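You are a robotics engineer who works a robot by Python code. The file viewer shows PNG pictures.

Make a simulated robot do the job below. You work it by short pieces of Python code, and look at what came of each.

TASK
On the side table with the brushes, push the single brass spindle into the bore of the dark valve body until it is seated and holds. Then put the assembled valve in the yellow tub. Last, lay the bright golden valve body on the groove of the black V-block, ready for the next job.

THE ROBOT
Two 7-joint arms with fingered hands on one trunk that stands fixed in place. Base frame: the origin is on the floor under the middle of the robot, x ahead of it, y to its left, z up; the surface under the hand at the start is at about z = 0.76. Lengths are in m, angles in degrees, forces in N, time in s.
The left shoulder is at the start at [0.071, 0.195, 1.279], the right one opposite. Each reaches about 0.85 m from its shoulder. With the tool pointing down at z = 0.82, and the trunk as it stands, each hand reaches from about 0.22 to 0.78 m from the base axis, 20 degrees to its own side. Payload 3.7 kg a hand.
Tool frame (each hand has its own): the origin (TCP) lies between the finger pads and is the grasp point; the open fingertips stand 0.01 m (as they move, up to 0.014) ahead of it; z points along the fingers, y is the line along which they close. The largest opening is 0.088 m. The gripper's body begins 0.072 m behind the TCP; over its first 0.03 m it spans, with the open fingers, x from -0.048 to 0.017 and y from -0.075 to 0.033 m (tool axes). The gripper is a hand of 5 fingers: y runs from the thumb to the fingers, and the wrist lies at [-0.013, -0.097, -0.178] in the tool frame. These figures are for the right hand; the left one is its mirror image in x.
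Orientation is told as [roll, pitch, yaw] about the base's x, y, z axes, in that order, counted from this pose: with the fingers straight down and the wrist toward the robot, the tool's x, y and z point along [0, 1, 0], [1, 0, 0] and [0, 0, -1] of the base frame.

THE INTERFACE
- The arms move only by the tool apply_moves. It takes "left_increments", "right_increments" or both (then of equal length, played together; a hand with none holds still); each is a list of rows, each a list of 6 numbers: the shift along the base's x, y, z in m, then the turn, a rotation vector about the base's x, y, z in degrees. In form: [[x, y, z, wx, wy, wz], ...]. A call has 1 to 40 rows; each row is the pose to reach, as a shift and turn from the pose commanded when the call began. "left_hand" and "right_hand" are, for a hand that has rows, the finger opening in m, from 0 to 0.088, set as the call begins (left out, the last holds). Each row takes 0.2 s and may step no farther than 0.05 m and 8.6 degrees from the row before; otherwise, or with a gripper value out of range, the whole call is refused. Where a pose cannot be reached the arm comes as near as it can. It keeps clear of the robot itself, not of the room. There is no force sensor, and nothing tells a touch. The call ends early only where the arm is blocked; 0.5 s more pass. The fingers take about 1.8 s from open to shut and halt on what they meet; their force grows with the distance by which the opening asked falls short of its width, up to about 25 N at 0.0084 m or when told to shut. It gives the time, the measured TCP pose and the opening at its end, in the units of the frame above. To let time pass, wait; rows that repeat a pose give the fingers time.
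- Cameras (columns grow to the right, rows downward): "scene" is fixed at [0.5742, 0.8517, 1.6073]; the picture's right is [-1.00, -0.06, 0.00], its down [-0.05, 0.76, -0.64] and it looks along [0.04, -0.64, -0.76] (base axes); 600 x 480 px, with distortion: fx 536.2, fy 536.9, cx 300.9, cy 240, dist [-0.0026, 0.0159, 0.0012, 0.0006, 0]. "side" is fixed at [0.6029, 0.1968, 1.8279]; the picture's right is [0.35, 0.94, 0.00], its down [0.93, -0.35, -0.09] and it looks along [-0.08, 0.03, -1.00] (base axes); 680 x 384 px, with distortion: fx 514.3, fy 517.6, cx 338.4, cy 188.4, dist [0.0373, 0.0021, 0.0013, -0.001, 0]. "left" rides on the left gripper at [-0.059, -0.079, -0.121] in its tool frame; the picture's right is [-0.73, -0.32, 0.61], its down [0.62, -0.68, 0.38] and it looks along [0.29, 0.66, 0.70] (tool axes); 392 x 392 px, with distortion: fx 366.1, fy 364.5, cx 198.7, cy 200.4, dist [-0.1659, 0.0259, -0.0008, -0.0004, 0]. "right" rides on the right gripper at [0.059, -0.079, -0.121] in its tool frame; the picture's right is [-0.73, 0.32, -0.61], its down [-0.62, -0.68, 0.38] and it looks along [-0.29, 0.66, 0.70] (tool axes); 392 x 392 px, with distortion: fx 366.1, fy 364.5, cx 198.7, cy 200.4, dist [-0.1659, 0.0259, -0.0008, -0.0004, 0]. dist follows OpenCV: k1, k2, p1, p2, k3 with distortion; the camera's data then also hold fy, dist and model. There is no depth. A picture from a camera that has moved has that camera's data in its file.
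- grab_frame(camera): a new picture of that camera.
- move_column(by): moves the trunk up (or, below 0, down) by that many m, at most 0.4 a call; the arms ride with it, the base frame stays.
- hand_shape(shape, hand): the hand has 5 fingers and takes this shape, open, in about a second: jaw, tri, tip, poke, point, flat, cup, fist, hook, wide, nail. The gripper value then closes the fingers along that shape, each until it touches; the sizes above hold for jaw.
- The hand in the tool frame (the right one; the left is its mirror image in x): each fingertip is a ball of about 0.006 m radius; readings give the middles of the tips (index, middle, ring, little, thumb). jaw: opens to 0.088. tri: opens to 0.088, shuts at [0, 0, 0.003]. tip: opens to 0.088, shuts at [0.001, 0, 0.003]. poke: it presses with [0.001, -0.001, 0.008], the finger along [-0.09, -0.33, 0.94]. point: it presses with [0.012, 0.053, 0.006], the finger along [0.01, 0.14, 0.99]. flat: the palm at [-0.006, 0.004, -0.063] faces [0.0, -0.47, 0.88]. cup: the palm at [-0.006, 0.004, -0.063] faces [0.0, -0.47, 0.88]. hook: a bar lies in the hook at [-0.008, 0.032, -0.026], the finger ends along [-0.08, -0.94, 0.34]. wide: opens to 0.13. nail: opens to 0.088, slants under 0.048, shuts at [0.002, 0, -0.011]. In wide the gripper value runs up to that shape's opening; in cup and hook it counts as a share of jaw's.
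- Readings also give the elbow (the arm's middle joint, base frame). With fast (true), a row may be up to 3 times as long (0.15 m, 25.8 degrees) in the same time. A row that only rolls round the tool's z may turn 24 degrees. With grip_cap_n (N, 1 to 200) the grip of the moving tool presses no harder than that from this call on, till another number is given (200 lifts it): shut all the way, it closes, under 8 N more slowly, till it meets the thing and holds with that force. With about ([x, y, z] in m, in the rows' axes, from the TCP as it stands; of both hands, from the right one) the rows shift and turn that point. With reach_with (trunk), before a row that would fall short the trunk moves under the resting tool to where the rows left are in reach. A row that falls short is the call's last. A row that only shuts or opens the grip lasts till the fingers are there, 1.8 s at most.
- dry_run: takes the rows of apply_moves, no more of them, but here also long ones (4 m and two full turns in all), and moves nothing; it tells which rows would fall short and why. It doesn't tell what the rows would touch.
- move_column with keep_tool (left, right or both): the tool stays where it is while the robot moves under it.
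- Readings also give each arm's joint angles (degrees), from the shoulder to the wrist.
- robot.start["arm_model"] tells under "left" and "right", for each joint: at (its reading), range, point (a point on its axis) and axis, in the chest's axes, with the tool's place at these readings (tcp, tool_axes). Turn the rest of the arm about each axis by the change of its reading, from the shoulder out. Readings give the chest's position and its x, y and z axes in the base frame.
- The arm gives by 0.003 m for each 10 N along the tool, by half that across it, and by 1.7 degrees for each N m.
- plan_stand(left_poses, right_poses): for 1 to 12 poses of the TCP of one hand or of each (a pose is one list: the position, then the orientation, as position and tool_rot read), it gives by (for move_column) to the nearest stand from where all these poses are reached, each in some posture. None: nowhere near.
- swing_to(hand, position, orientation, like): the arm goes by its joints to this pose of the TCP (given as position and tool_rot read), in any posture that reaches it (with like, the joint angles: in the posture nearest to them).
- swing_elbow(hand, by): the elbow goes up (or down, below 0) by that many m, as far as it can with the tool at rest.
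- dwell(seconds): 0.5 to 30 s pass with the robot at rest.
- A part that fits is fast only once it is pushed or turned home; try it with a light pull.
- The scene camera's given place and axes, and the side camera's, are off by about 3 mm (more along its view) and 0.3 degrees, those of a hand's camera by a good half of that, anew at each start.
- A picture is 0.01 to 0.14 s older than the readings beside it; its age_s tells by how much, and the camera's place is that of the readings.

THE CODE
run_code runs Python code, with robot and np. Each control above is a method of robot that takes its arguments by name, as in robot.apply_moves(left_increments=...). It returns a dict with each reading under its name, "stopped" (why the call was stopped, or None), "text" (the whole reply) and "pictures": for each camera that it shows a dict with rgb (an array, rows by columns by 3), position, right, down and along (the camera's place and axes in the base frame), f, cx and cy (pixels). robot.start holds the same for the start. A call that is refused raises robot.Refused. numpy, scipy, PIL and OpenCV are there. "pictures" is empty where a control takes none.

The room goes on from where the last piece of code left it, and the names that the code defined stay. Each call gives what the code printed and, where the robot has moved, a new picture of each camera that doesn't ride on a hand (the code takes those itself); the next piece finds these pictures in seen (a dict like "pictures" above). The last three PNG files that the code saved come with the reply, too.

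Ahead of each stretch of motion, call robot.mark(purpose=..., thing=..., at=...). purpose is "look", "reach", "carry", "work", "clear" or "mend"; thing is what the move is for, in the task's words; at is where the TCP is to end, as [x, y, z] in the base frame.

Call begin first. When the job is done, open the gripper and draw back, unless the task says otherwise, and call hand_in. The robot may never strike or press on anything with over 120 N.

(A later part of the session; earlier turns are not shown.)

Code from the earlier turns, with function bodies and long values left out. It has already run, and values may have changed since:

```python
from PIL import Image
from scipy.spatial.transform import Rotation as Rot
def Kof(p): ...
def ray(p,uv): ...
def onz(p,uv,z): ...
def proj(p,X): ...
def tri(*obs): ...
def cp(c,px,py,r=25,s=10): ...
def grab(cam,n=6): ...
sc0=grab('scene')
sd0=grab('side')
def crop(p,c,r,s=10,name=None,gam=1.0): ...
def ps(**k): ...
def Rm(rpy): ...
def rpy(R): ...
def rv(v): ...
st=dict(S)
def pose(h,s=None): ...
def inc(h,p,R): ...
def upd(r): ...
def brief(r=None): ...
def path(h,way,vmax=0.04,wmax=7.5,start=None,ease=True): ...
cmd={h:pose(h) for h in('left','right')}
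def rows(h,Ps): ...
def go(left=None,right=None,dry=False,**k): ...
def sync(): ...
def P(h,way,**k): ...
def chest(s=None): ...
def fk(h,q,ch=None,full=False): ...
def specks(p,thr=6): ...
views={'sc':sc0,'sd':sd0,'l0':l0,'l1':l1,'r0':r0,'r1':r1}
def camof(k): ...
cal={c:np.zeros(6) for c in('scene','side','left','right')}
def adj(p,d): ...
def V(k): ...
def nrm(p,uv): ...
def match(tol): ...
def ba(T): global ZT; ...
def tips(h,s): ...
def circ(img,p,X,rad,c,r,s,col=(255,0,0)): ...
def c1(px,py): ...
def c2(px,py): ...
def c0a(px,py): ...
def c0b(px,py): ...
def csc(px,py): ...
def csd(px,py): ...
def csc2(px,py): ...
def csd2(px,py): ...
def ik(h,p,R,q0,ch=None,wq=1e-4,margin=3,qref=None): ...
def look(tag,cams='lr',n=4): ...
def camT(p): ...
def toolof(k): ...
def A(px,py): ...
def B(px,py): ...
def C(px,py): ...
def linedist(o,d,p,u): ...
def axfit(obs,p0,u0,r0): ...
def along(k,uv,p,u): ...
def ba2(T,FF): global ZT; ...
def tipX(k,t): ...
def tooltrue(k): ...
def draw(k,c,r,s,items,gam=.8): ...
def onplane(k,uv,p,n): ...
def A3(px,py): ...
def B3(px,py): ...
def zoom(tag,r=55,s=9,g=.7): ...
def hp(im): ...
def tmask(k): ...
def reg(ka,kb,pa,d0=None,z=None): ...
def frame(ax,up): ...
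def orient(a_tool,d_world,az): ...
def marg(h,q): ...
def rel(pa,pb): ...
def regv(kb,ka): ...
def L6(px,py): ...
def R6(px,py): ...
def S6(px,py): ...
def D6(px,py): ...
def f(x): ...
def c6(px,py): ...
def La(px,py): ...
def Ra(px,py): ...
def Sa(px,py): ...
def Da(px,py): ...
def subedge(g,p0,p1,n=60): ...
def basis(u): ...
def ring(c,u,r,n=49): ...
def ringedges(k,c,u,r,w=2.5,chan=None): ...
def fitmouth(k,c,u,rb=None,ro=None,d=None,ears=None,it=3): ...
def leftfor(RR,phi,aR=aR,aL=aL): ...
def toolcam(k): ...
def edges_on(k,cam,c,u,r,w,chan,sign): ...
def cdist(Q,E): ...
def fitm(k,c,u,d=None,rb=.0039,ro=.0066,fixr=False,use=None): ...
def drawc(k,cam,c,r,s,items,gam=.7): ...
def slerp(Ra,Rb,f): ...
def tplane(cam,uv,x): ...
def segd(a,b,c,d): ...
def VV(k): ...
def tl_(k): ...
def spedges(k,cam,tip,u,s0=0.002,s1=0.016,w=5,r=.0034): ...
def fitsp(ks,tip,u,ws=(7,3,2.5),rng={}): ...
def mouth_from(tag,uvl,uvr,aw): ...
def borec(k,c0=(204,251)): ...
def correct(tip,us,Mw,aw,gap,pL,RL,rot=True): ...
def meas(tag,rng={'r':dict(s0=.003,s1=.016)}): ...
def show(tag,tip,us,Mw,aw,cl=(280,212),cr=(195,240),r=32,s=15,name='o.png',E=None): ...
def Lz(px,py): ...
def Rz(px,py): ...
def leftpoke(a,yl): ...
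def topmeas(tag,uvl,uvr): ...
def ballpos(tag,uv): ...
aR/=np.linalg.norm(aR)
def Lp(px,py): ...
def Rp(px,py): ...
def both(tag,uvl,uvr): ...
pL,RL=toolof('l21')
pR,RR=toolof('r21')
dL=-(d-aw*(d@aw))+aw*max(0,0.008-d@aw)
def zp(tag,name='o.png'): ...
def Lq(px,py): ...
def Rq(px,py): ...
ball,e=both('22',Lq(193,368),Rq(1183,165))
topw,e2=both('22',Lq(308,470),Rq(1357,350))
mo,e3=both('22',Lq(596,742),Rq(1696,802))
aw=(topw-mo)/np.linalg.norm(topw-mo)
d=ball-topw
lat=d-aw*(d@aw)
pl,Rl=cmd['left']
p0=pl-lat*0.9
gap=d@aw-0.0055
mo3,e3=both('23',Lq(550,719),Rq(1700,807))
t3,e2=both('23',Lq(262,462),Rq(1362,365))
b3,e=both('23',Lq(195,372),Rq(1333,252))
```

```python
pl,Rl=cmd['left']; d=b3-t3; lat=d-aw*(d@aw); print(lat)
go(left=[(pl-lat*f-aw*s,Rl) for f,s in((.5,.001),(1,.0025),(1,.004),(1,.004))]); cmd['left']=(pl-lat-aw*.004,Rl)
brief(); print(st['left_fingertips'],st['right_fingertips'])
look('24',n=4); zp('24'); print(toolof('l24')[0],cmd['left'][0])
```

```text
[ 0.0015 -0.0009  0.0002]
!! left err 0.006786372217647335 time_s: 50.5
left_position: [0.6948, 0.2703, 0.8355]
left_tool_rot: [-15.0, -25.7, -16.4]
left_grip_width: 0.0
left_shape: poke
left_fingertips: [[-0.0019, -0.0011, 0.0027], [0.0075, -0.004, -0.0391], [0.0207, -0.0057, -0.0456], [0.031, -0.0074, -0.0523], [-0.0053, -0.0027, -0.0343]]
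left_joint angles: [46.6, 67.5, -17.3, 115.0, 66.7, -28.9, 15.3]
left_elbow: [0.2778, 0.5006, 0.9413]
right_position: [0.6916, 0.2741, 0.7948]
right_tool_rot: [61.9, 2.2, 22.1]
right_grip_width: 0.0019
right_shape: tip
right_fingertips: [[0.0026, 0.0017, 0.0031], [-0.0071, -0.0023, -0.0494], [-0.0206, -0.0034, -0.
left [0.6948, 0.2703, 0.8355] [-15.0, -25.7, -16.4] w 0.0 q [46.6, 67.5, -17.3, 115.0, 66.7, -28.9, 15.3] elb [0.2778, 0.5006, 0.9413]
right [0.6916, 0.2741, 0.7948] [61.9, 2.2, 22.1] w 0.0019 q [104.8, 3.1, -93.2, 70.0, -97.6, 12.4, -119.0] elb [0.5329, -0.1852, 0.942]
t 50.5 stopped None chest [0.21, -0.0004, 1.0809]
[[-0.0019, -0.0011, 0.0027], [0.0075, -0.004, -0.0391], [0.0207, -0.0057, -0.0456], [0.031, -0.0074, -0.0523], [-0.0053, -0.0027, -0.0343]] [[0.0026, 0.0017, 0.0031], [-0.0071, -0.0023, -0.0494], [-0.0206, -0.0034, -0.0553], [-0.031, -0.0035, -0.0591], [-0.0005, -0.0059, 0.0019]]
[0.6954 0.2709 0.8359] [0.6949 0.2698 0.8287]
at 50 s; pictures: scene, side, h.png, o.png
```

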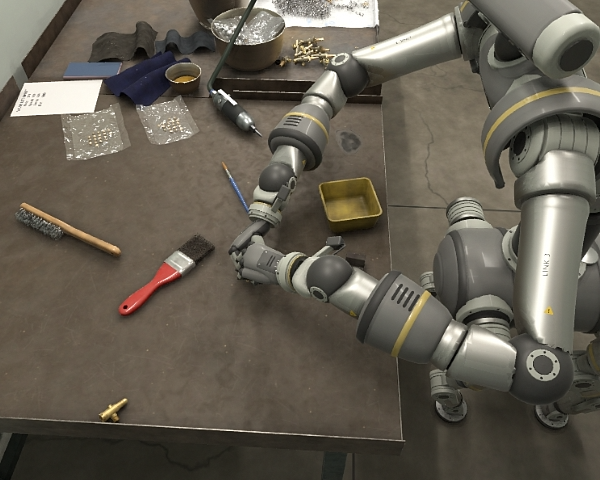

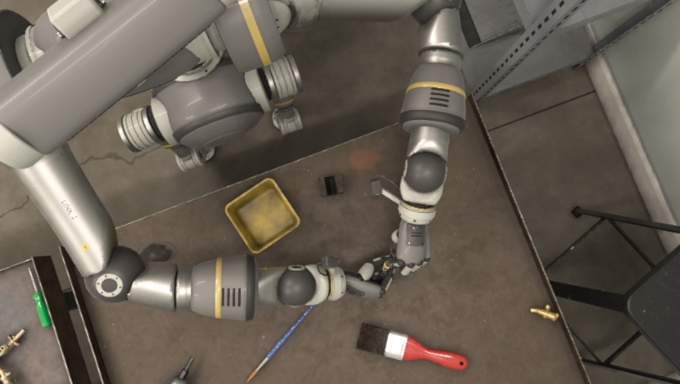

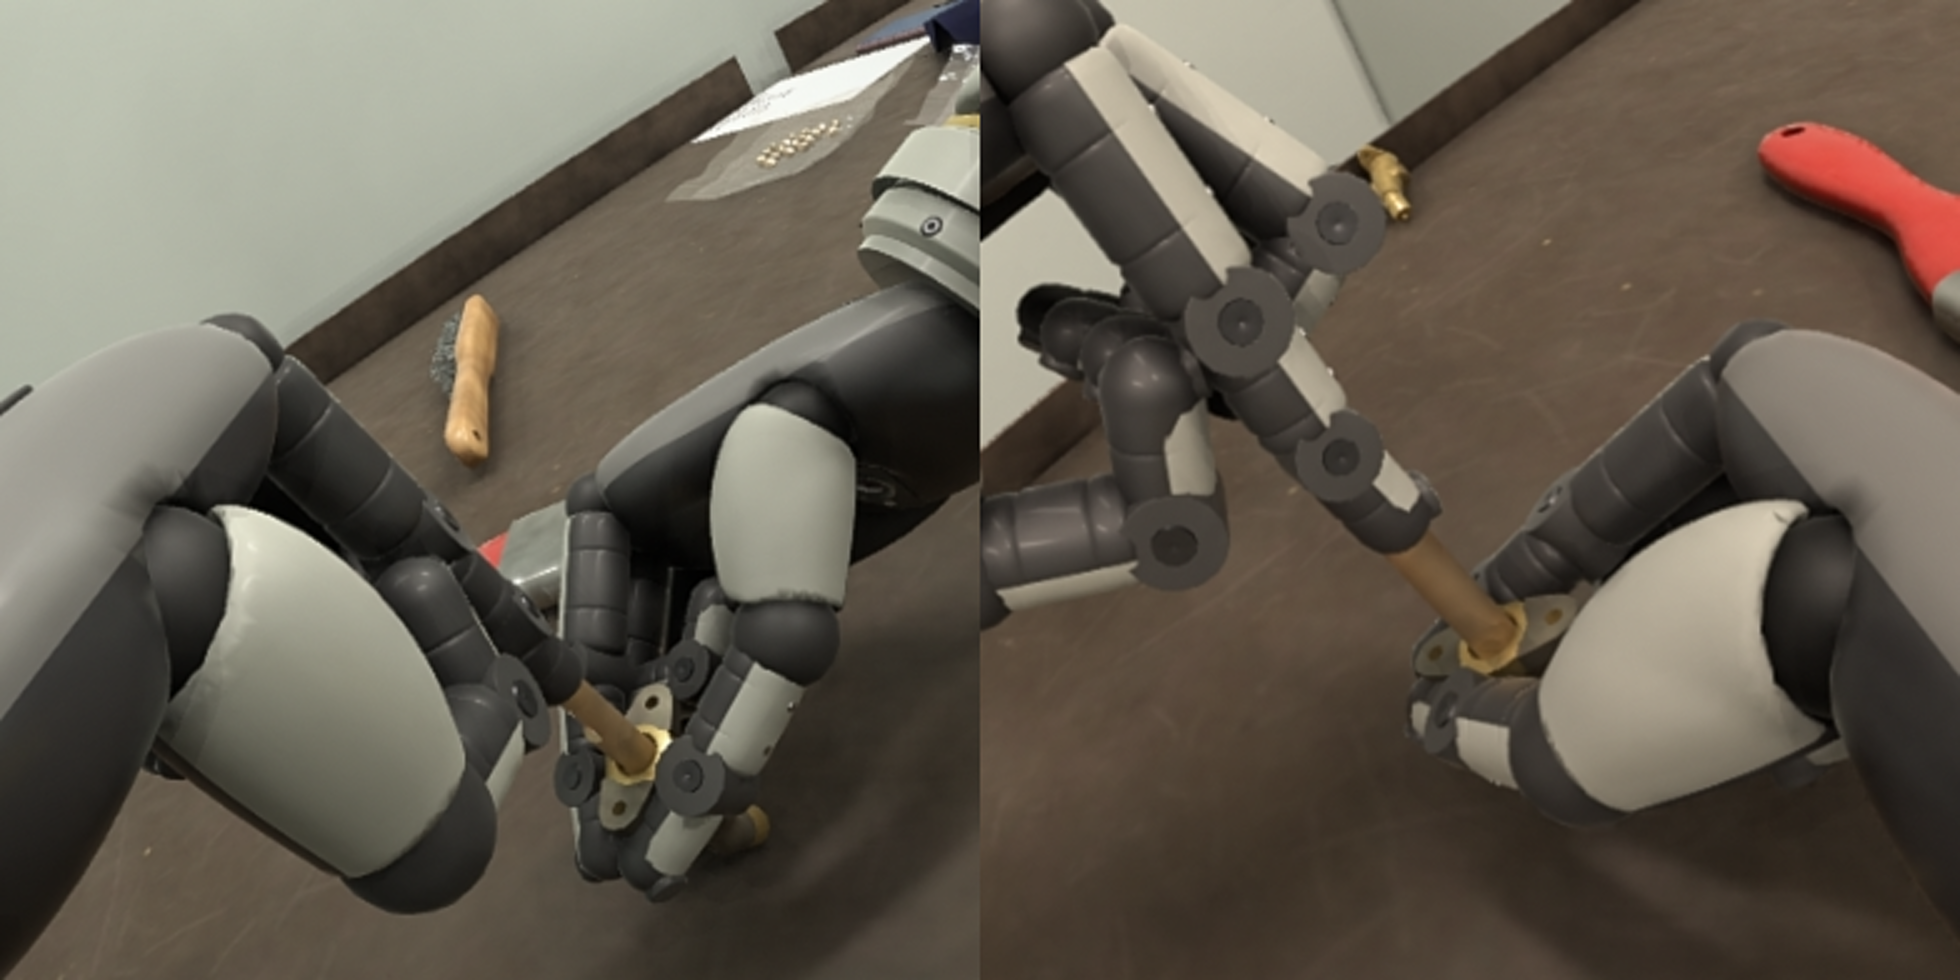

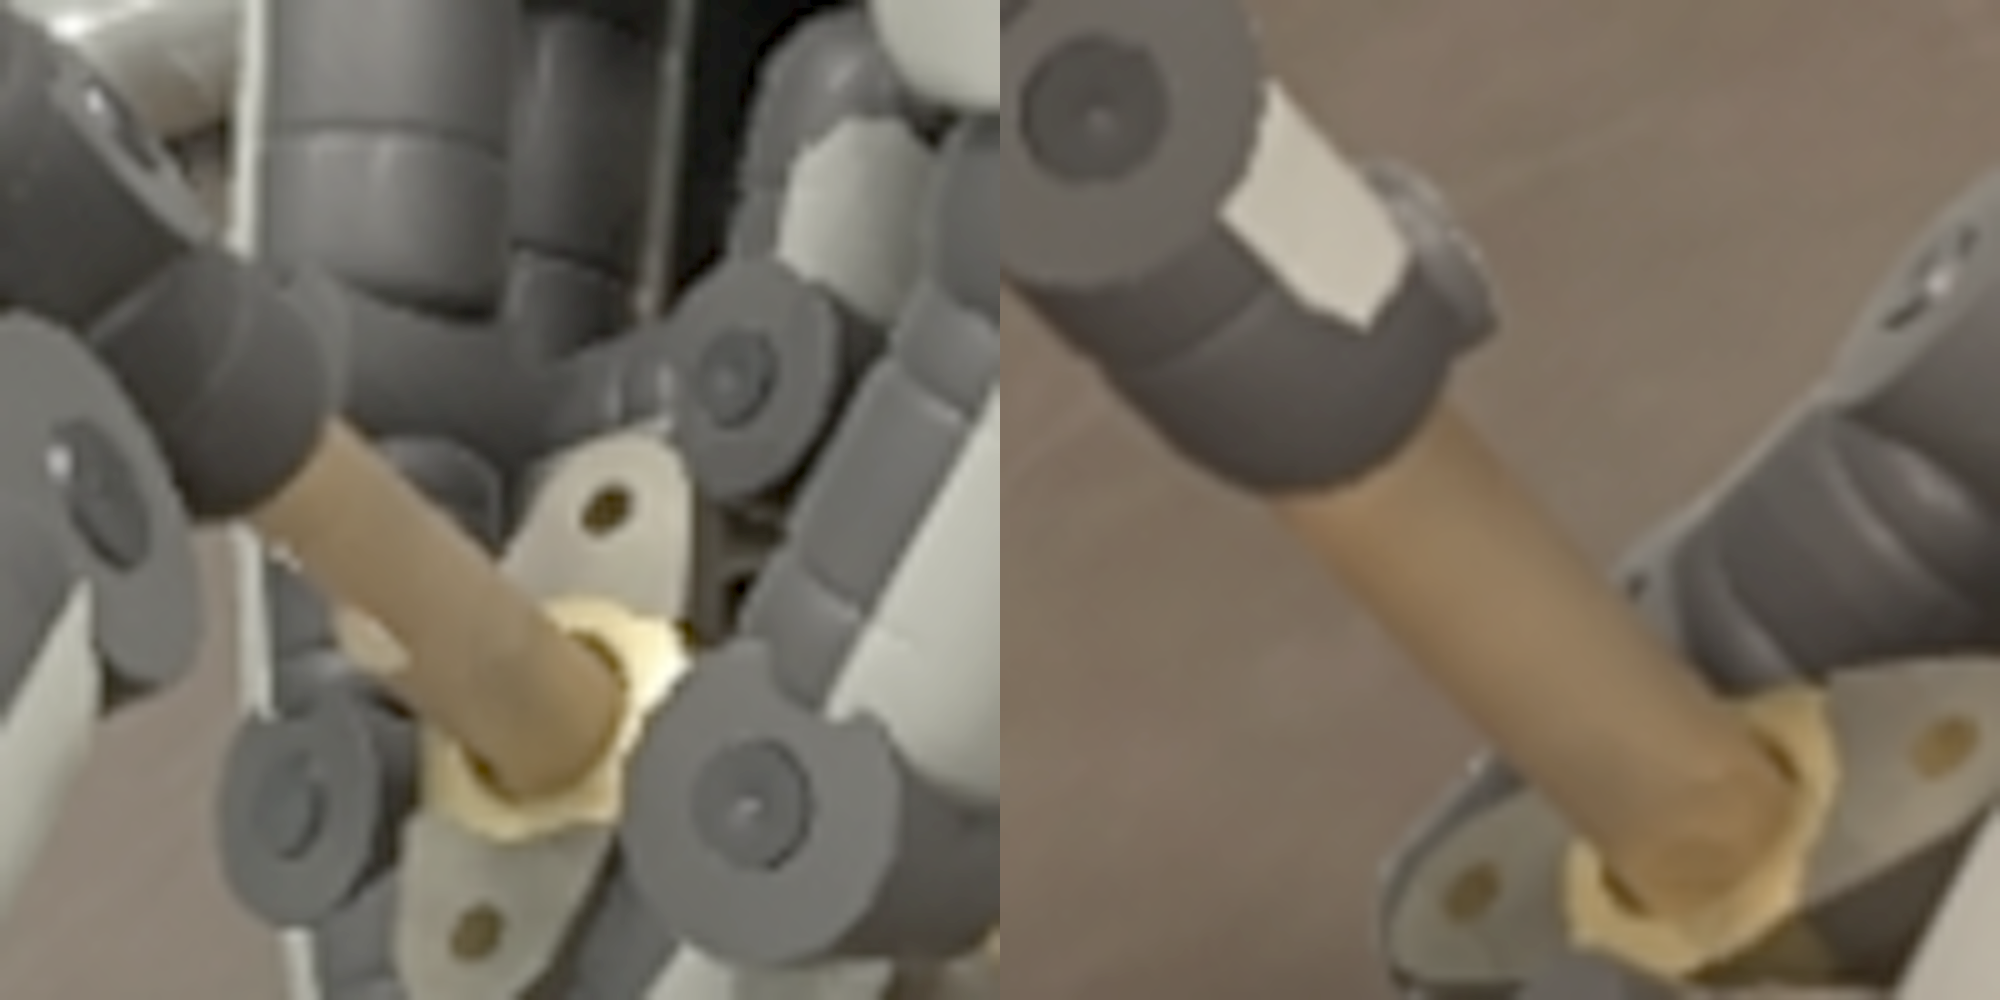

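```python
pl,Rl=cmd['left']
robot.mark(purpose='clear',thing='end of the brass spindle',at=[float(x) for x in pl+aw*0.035])
go(left=[(pl+aw*s,Rl) for s in(0.004,0.010,0.018,0.028,0.036)]); brief(); print(st['left_fingertips'],st['right_fingertips'])
look('25',n=4)
Image.fromarray(np.hstack([crop(views['r22'],(192,228),42,11,None,.7),crop(views['r25'],(192,228),42,11,None,.7)])).save('o2.png')
Image.fromarray(np.hstack([crop(views['l25'],(272,315),50,10,None,.6),crop(views['r25'],(185,222),50,10,None,.7)])).save('o.png')
```

```text
left [0.6938, 0.2759, 0.8633] [-15.1, -25.2, -16.3] w 0.0 q [48.1, 70.7, -15.6, 116.5, 70.3, -31.1, 16.1] elb [0.2777, 0.5064, 0.9623]
right [0.6933, 0.2734, 0.795] [61.9, 2.2, 22.1] w 0.0018 q [105.0, 3.2, -93.1, 70.1, -97.7, 12.5, -118.8] elb [0.5371, -0.1841, 0.9403]
t 52.1 stopped None chest [0.2113, 0.0002, 1.0799]
[[-0.0018, 0.0008, 0.0024], [0.0075, -0.004, -0.0391], [0.0207, -0.0057, -0.0456], [0.031, -0.0074, -0.0523], [-0.005, -0.0024, -0.0344]] [[0.0023, 0.0022, 0.002], [-0.0071, -0.0023, -0.0494], [-0.0206, -0.0034, -0.0553], [-0.031, -0.0035, -0.0591], [-0.0012, -0.0064, 0.0017]]
at 52 s; pictures: scene, side, h.png, o2.png, o.png
```

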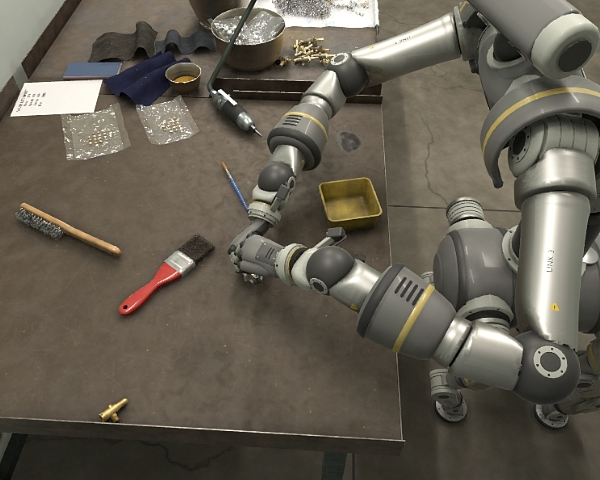

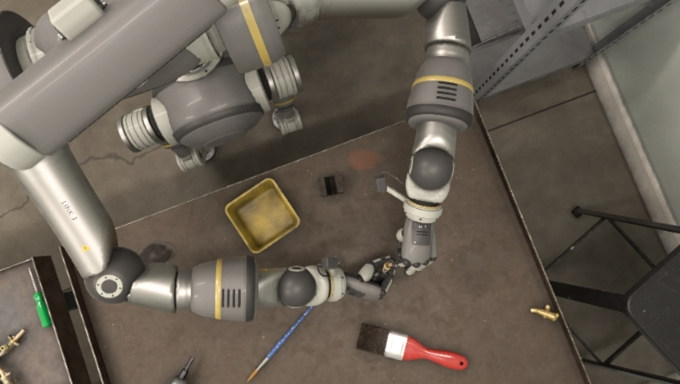

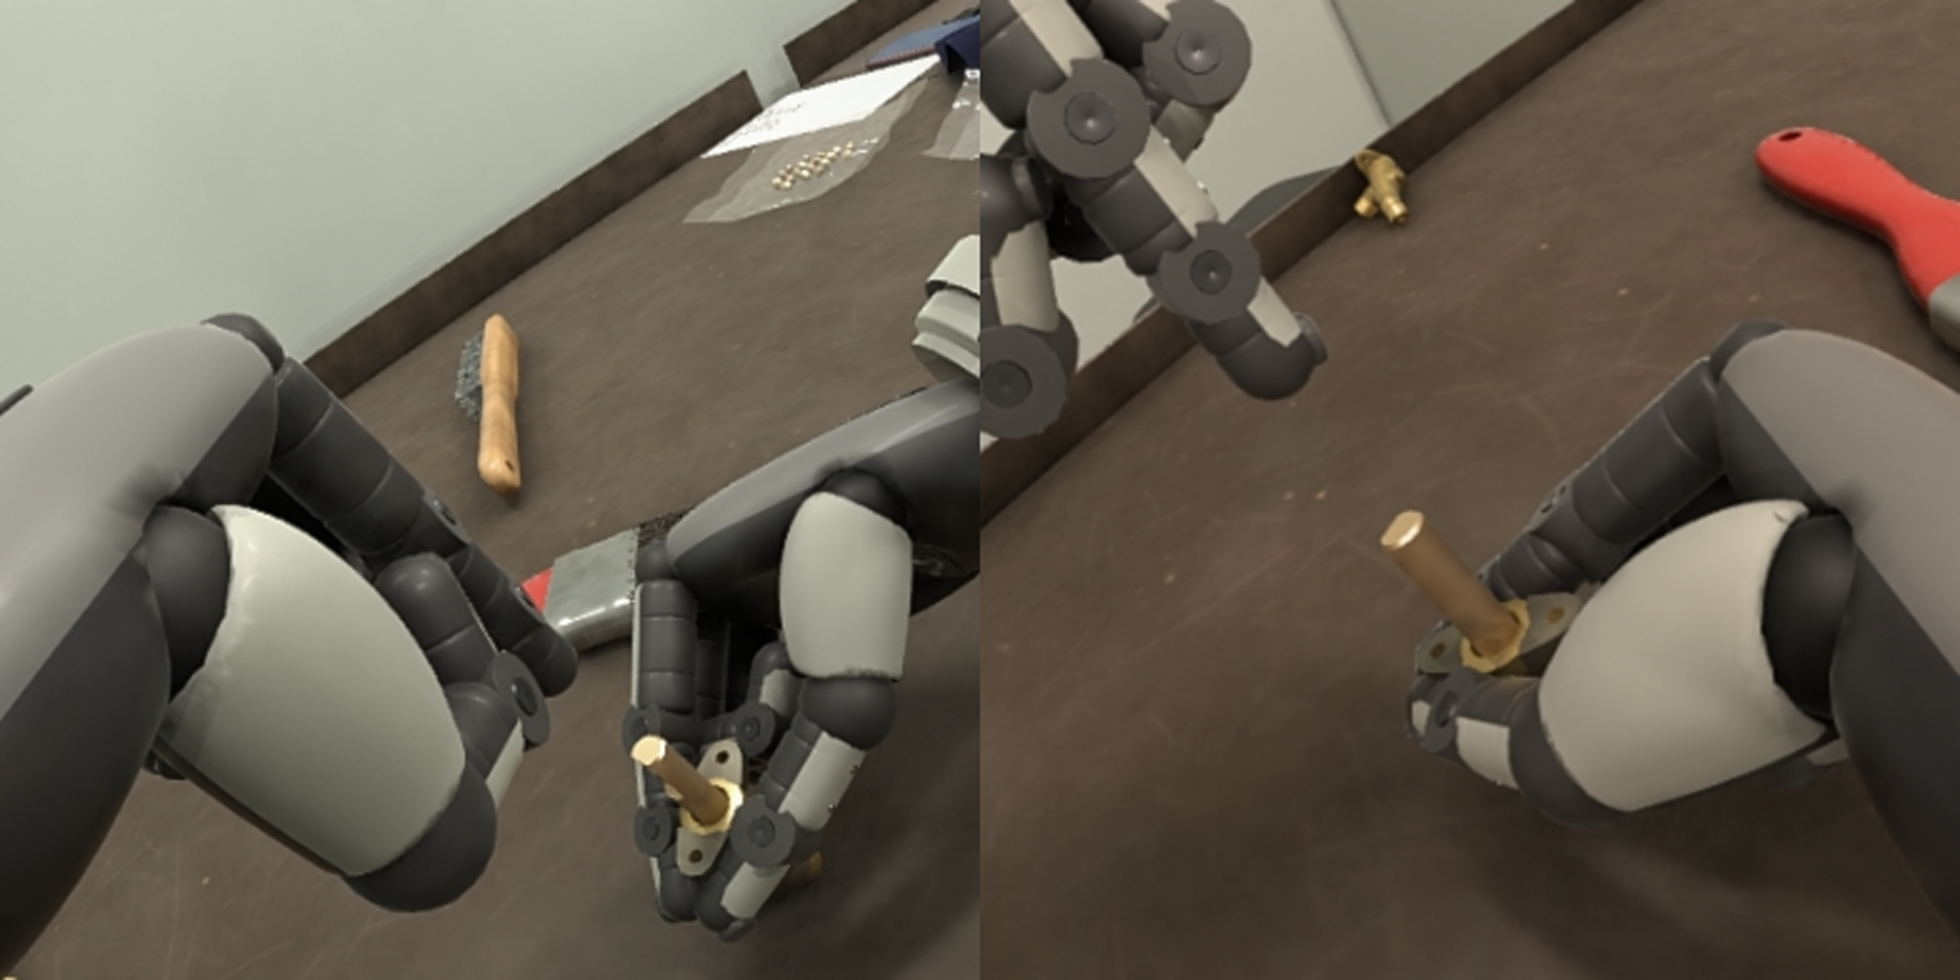

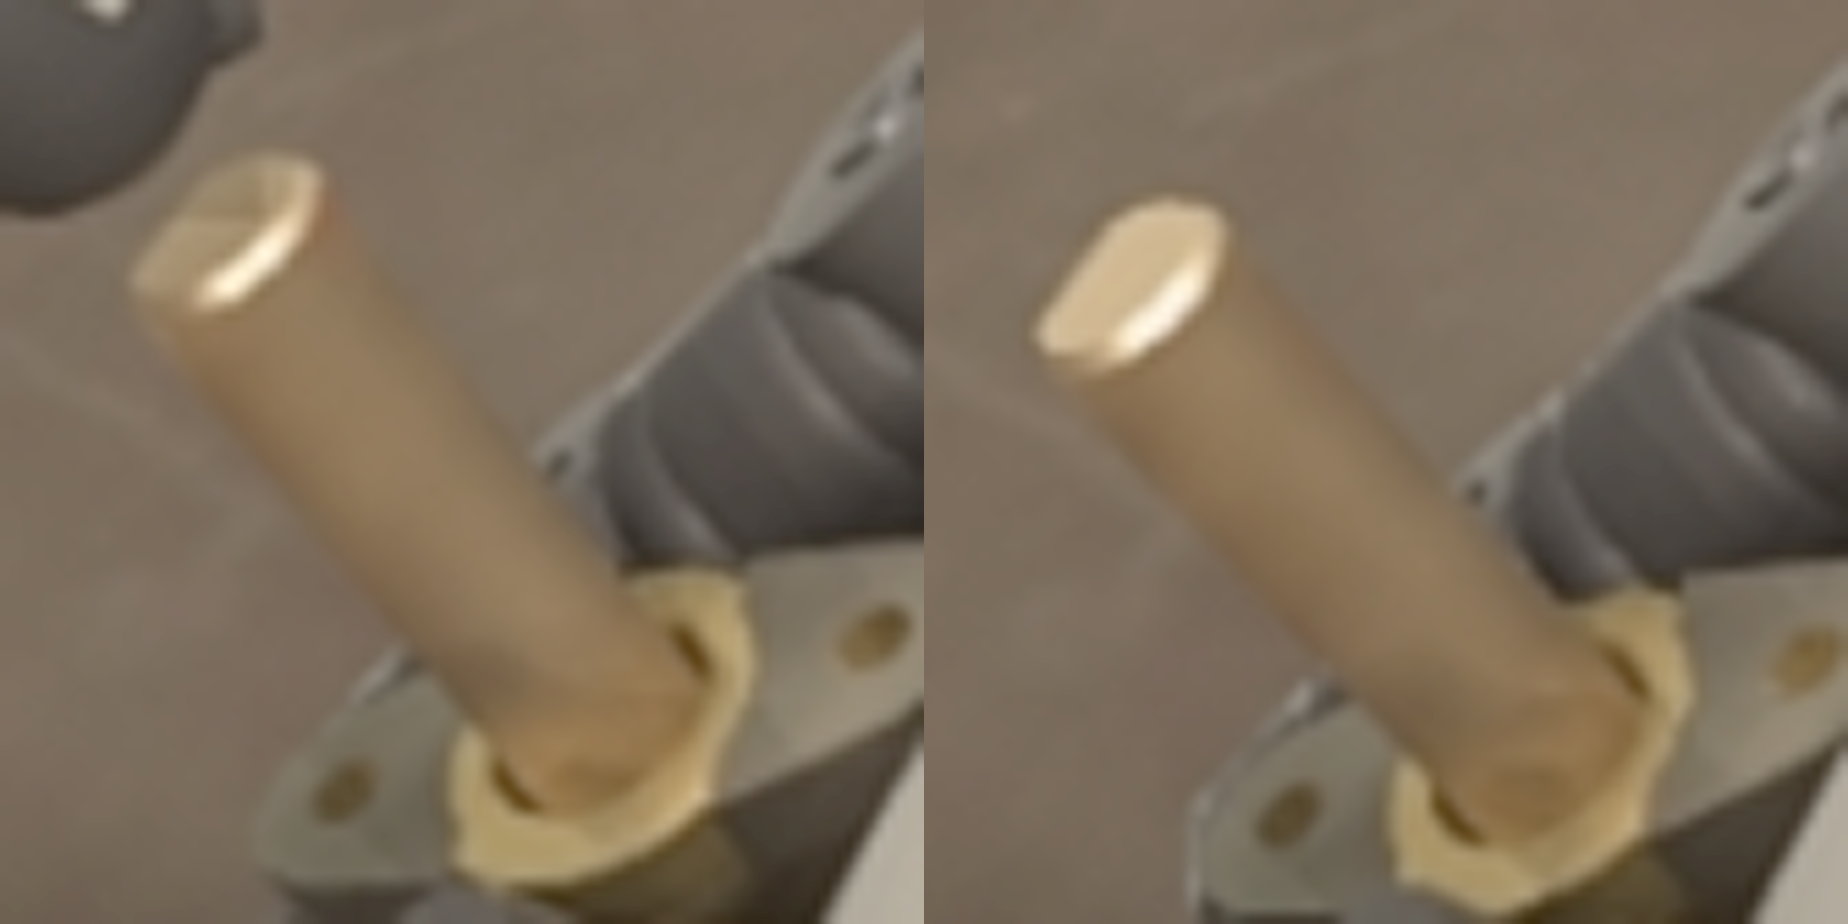

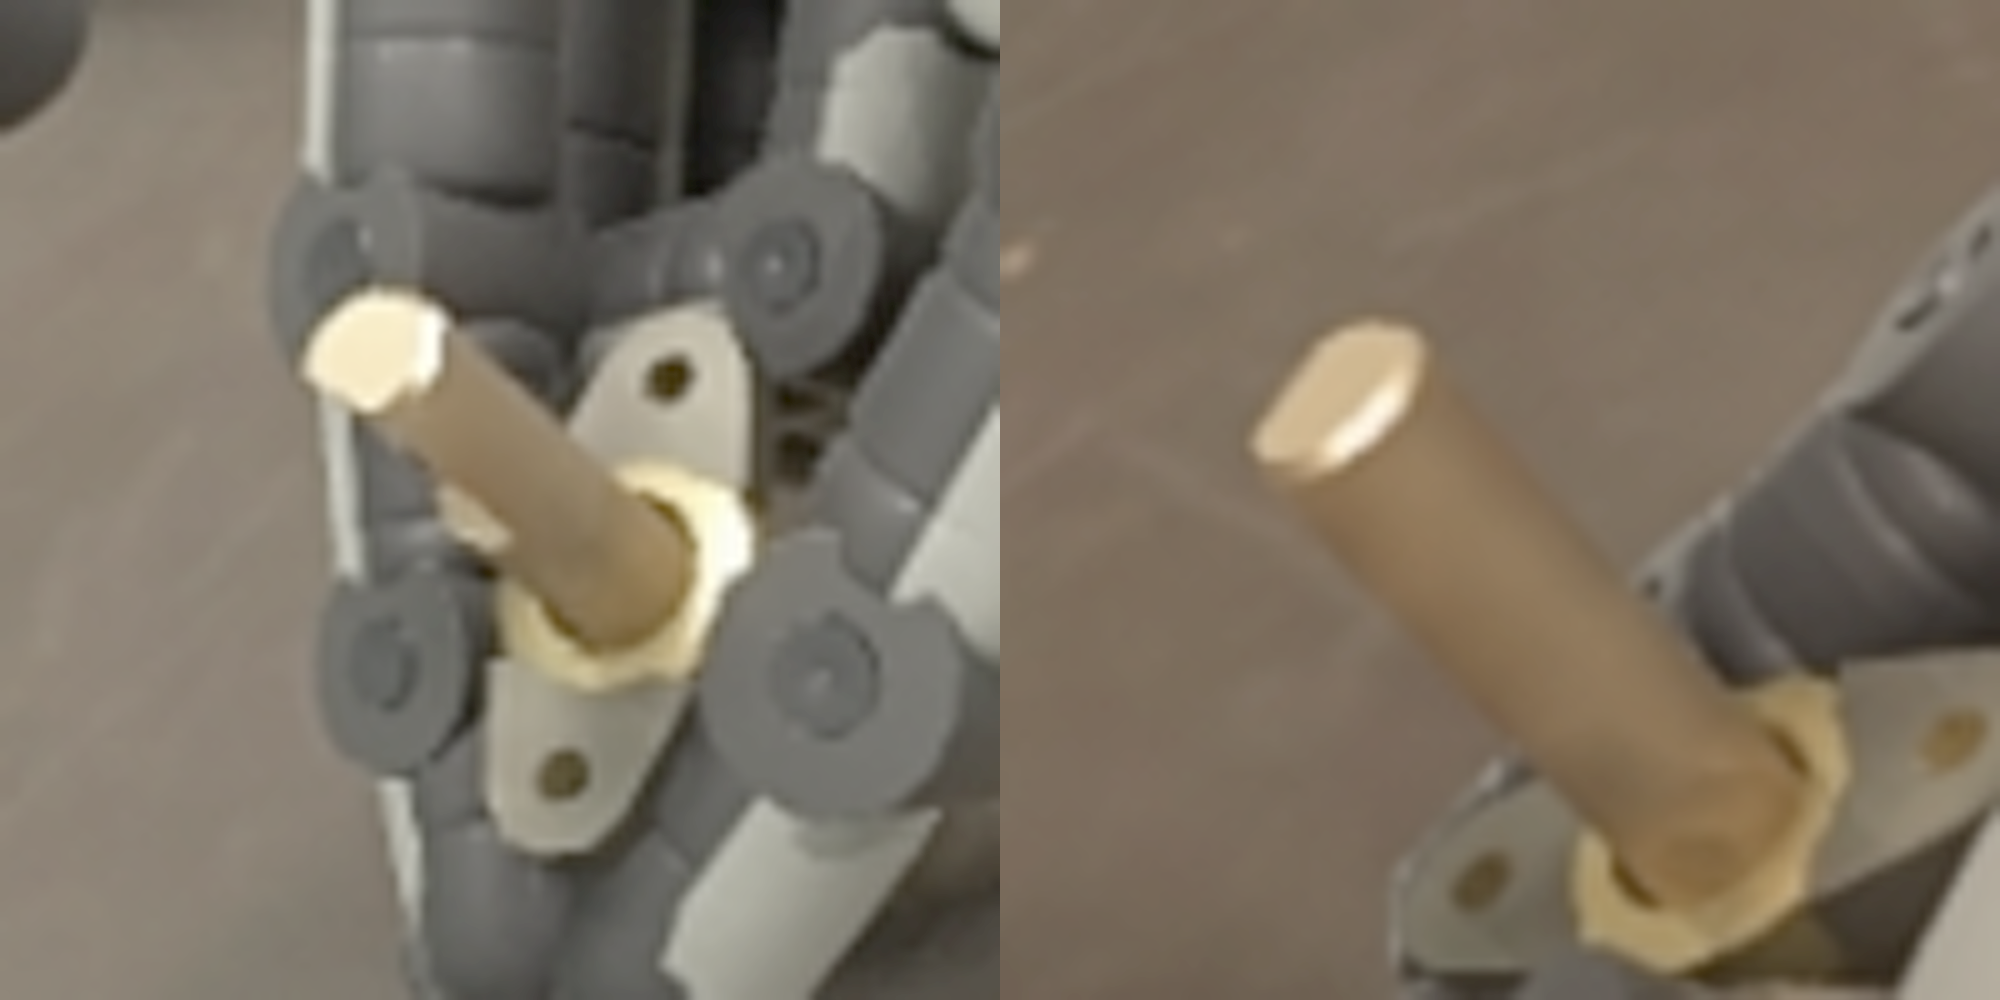

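```python
def L5(px,py): return cp((272,315),px,py,50,10)
topw,e2=both('25',L5(376,350),Rq(1338,393)); mo,e3=both('25',L5(618,575),Rq(1708,828))
E1,_=both('25',L5(562,773),Rq(1481,879)); E2,_=both('25',L5(670,378),Rq(1953,740))
aw=(topw-mo)/np.linalg.norm(topw-mo); print(topw,mo,aw,np.linalg.norm(topw-mo),e2,e3,'ears.a',(E2-E1)@aw/np.linalg.norm(E2-E1),(E1+E2)/2-mo)
pL,RL=toolof('l25'); pl,Rl=cmd['left']
ax=np.cross(Rl[:,2],-aw); Rn=Rot.from_rotvec(ax/np.linalg.norm(ax)*np.arcsin(np.linalg.norm(ax))).as_matrix()@Rl; print(rpy(Rn))
off=np.array([-0.0024,-0.0012,-0.0107])
pg=topw-aw*0.0055-Rn@off+(pl-pL); print(pg,pl-pL)
robot.mark(purpose='reach',thing='brass spindle, for a light pull',at=[float(x) for x in pg])
upd(robot.hand_shape(shape='nail',hand='left'))
PsL=P('left',[(pg+aw*0.022,Rn)],vmax=0.008,wmax=3)
print(len(PsL)); go(left=PsL,dry=True)
go(left=PsL+[PsL[-1]],left_hand=0.017); brief(); print(st['left_fingertips'])
look('26',n=3)
```

```text
[0.6955 0.2668 0.8309] [0.6974 0.2622 0.8064] [-0.0761  0.1838  0.98  ] 0.02498806386076919 [0.0004, 0.0004] [0.0007, 0.0007] ears.a 0.012838791152136556 [ 0.0002 -0.      0.0004]
[ -8.4306  -7.812  -20.0428]
[0.6984 0.2644 0.8156] [-0.0003 -0.0012  0.0008]
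8
every row is in reach
left fingertips at the last pose, as now bent (base frame): [[0.742, 0.251, 0.84], [0.694, 0.284, 0.872], [0.695, 0.298, 0.876], [0.697, 0.309, 0.881], [0.651, 0.284, 0.827]]
left [0.6968, 0.2685, 0.8342] [-8.6, -7.7, -20.0] w 0.0176 q [65.8, 62.9, -26.9, 112.2, 66.9, -57.4, 15.5] elb [0.3274, 0.4882, 0.9376]
right [0.6931, 0.2735, 0.7946] [61.9, 2.2, 22.1] w 0.0018 q [105.0, 3.2, -93.1, 70.1, -97.7, 12.5, -118.8] elb [0.5355, -0.1833, 0.9404]
t 55.3 stopped None chest [0.2113, 0.0002, 1.0799]
[[-0.0026, 0.0128, -0.0113], [0.007, -0.0031, -0.0405], [0.0206, -0.0058, -0.0469], [0.0317, -0.0073, -0.0533], [-0.0021, -0.0163, -0.0117]]
at 55 s; pictures: scene, side, h.png
```

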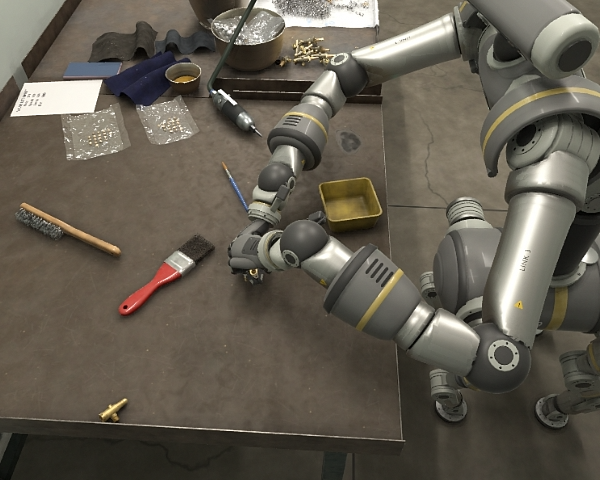

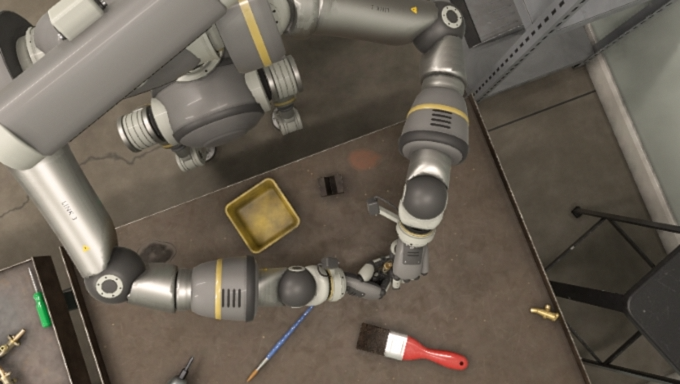

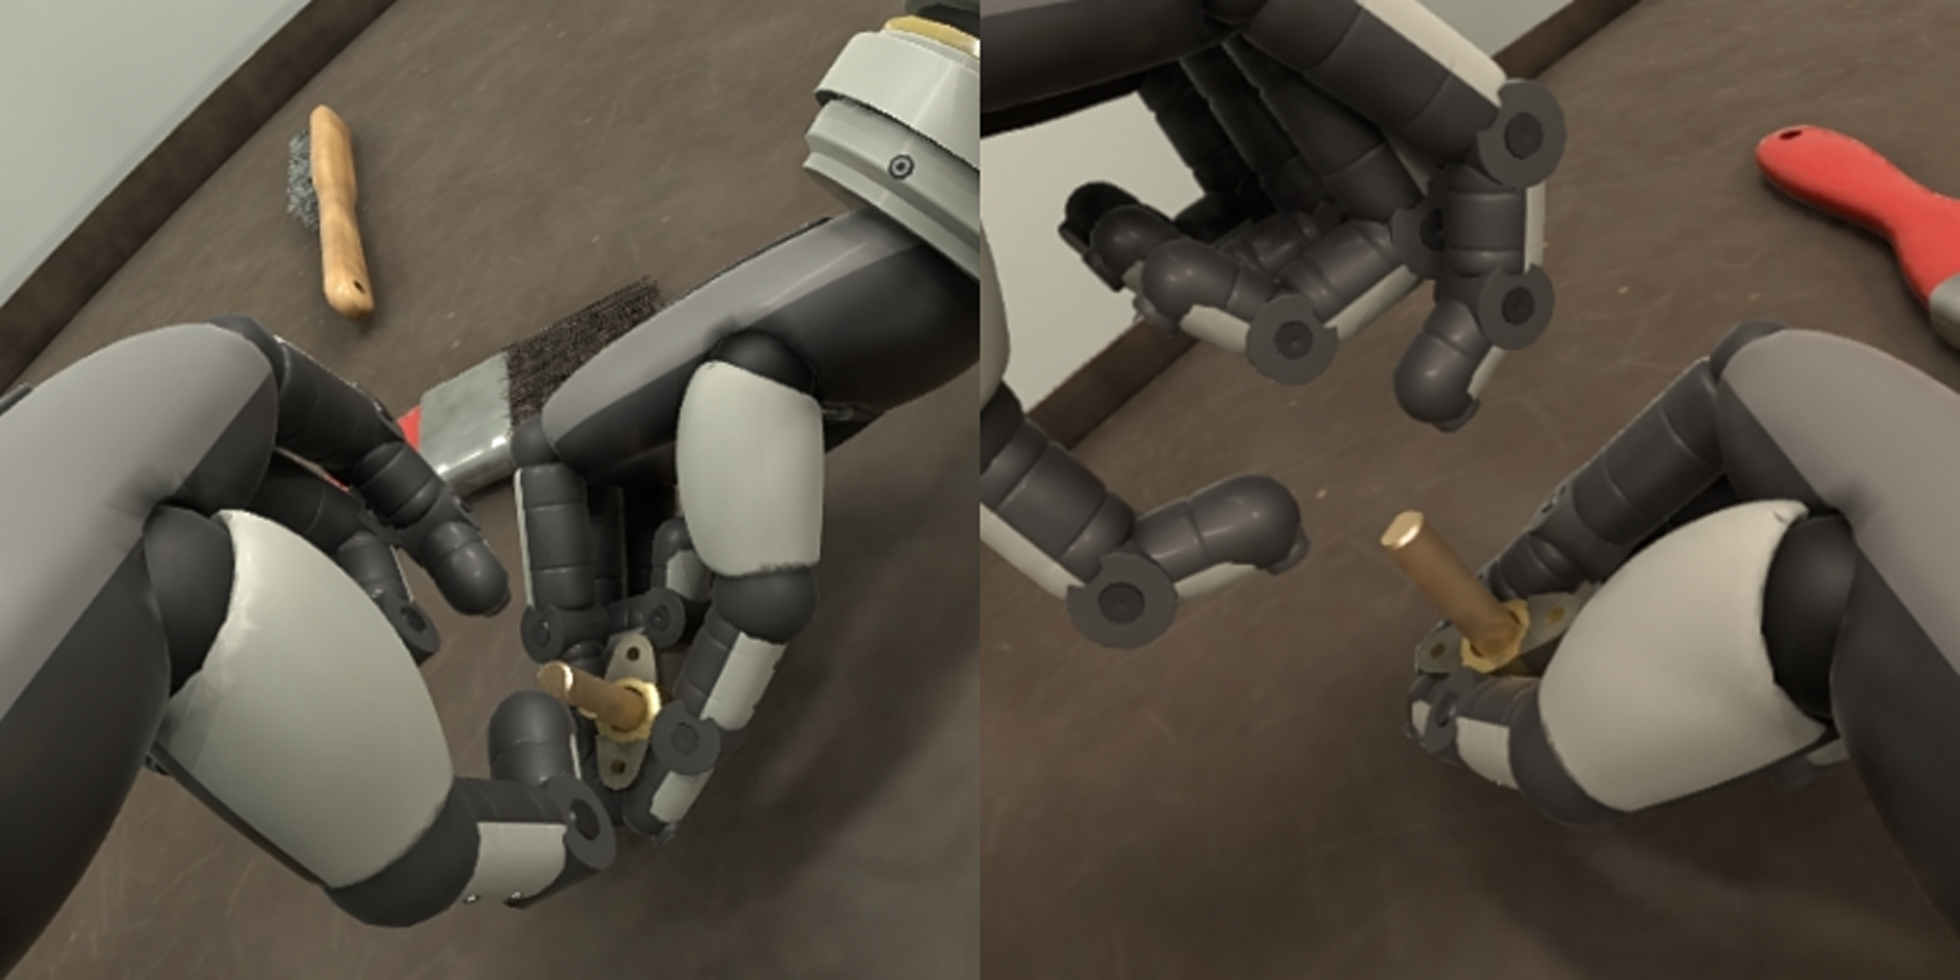

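```python
print(brief())
print(cmd)
import inspect
look('27')
```

```text
left [0.6968, 0.2685, 0.8342] [-8.6, -7.7, -20.0] w 0.0176 q [65.8, 62.9, -26.9, 112.2, 66.9, -57.4, 15.5] elb [0.3274, 0.4882, 0.9376]
right [0.6931, 0.2735, 0.7946] [61.9, 2.2, 22.1] w 0.0018 q [105.0, 3.2, -93.1, 70.1, -97.7, 12.5, -118.8] elb [0.5355, -0.1833, 0.9404]
t 55.3 stopped None chest [0.2113, 0.0002, 1.0799]
None
{'left': (array([0.6967, 0.2685, 0.8372]), array([[ 0.3577,  0.9307,  0.0761],
       [ 0.9225, -0.3395, -0.1838],
       [-0.1453,  0.1359, -0.98  ]])), 'right': (array([0.6926, 0.2738, 0.7935]), array([[-0.1473,  0.9266, -0.3459],
       [ 0.4468,  0.3744,  0.8125],
       [ 0.8824, -0.0349, -0.4692]]))}
at 55 s; pictures: h.png
```

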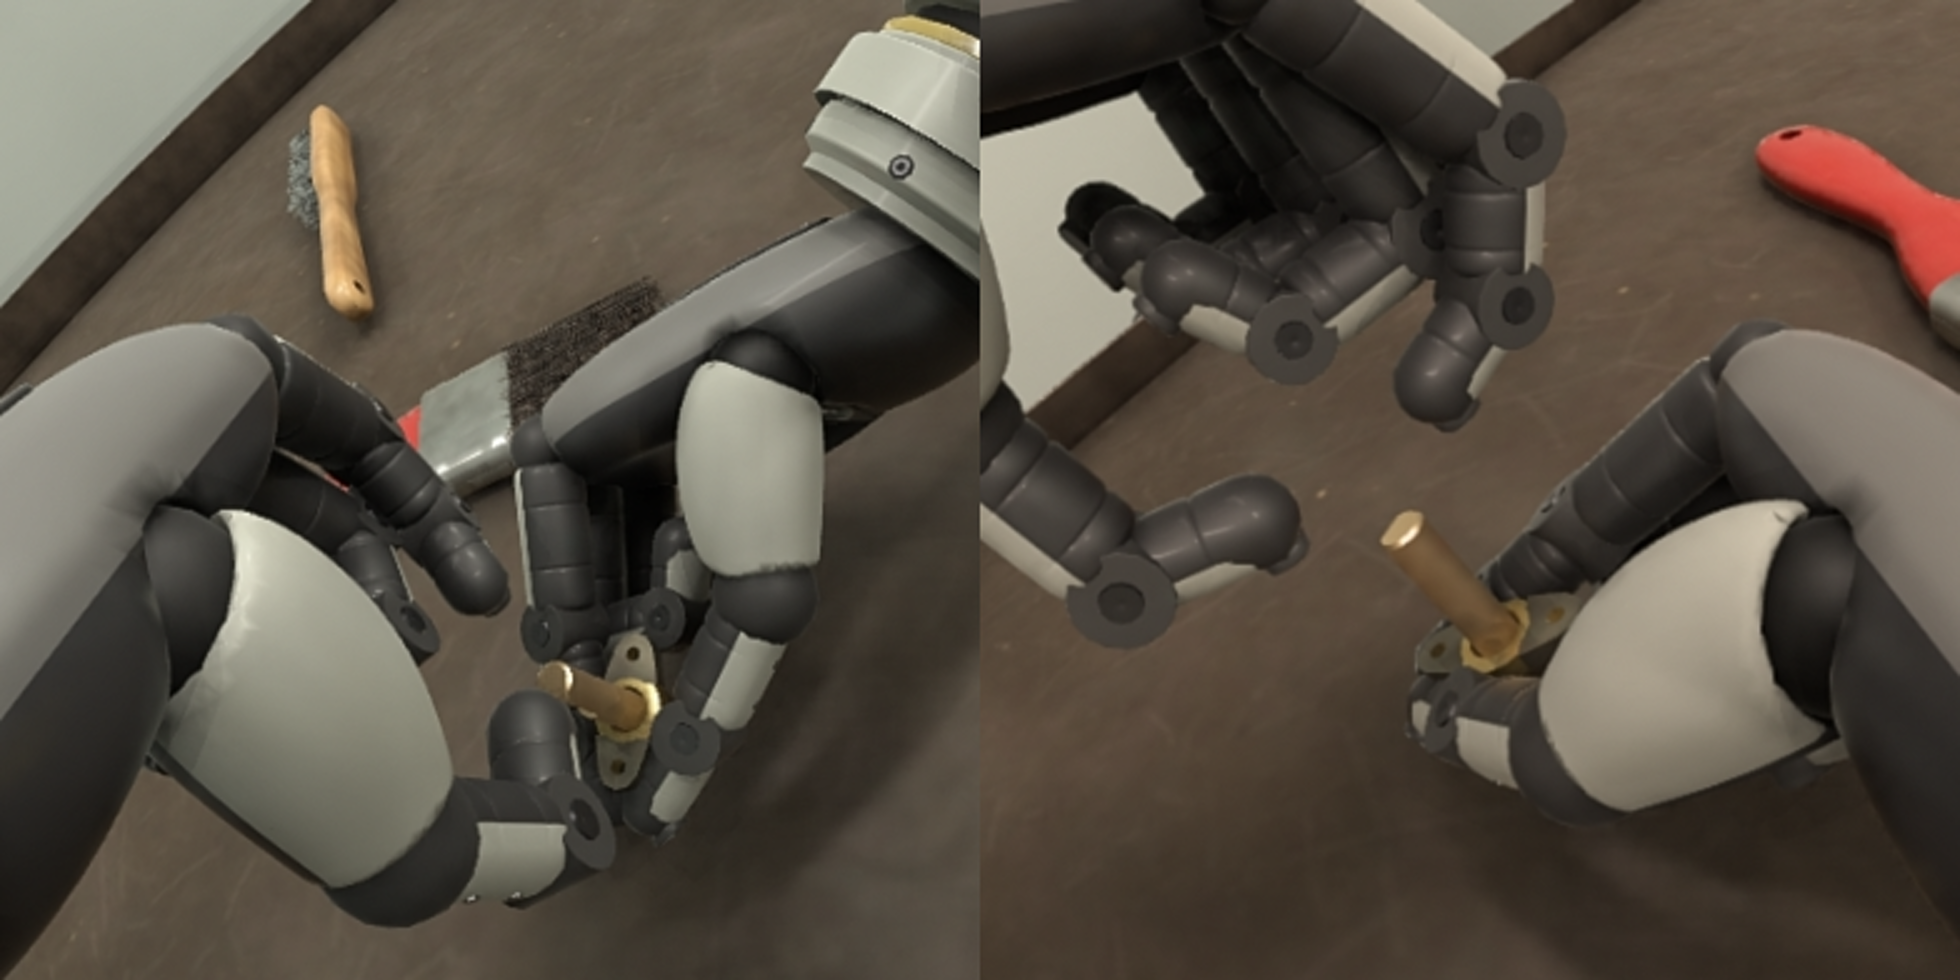

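```python
print(pg,aw,rpy(Rn))
robot.mark(purpose='reach',thing='brass spindle',at=[float(x) for x in pg])
go(left=P('left',[(pg+aw*0.001,Rn)],vmax=0.012))
print(brief())
look('28')
```

```text
[0.6984 0.2644 0.8156] [-0.0761  0.1838  0.98  ] [ -8.4306  -7.812  -20.0428]
!! left err 0.003405364236138925 time_s: 56.1
left_position: [0.6975, 0.2638, 0.8134]
left_tool_rot: [-8.6, -7.7, -20.0]
left_grip_width: 0.0171
left_shape: nail
left_fingertips: [[-0.002, 0.0138, -0.0105], [0.0065, -0.0037, -0.0398], [0.021, -0.006, -0.0454], [0.031, -0.0074, -0.0515], [-0.0026, -0.0153, -0.012]]
left_joint angles: [63.9, 61.7, -27.8, 111.5, 64.6, -55.3, 15.4]
left_elbow: [0.3244, 0.483, 0.9251]
right_position: [0.6931, 0.2735, 0.7947]
right_tool_rot: [61.9, 2.2, 22.1]
right_grip_width: 0.0018
right_shape: tip
right_fingertips: [[0.0023, 0.0022, 0.002], [-0.0071, -0.0023, -0.0494], [-0.0206, -0.0034, -0.0553
left [0.6975, 0.2638, 0.8134] [-8.6, -7.7, -20.0] w 0.0171 q [63.9, 61.7, -27.8, 111.5, 64.6, -55.3, 15.4] elb [0.3244, 0.483, 0.9251]
right [0.6931, 0.2735, 0.7947] [61.9, 2.2, 22.1] w 0.0018 q [105.0, 3.2, -93.1, 70.1, -97.7, 12.5, -118.8] elb [0.5355, -0.1833, 0.9404]
t 56.1 stopped None chest [0.2113, 0.0002, 1.0799]
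None
at 56 s; pictures: scene, side, h.png
```

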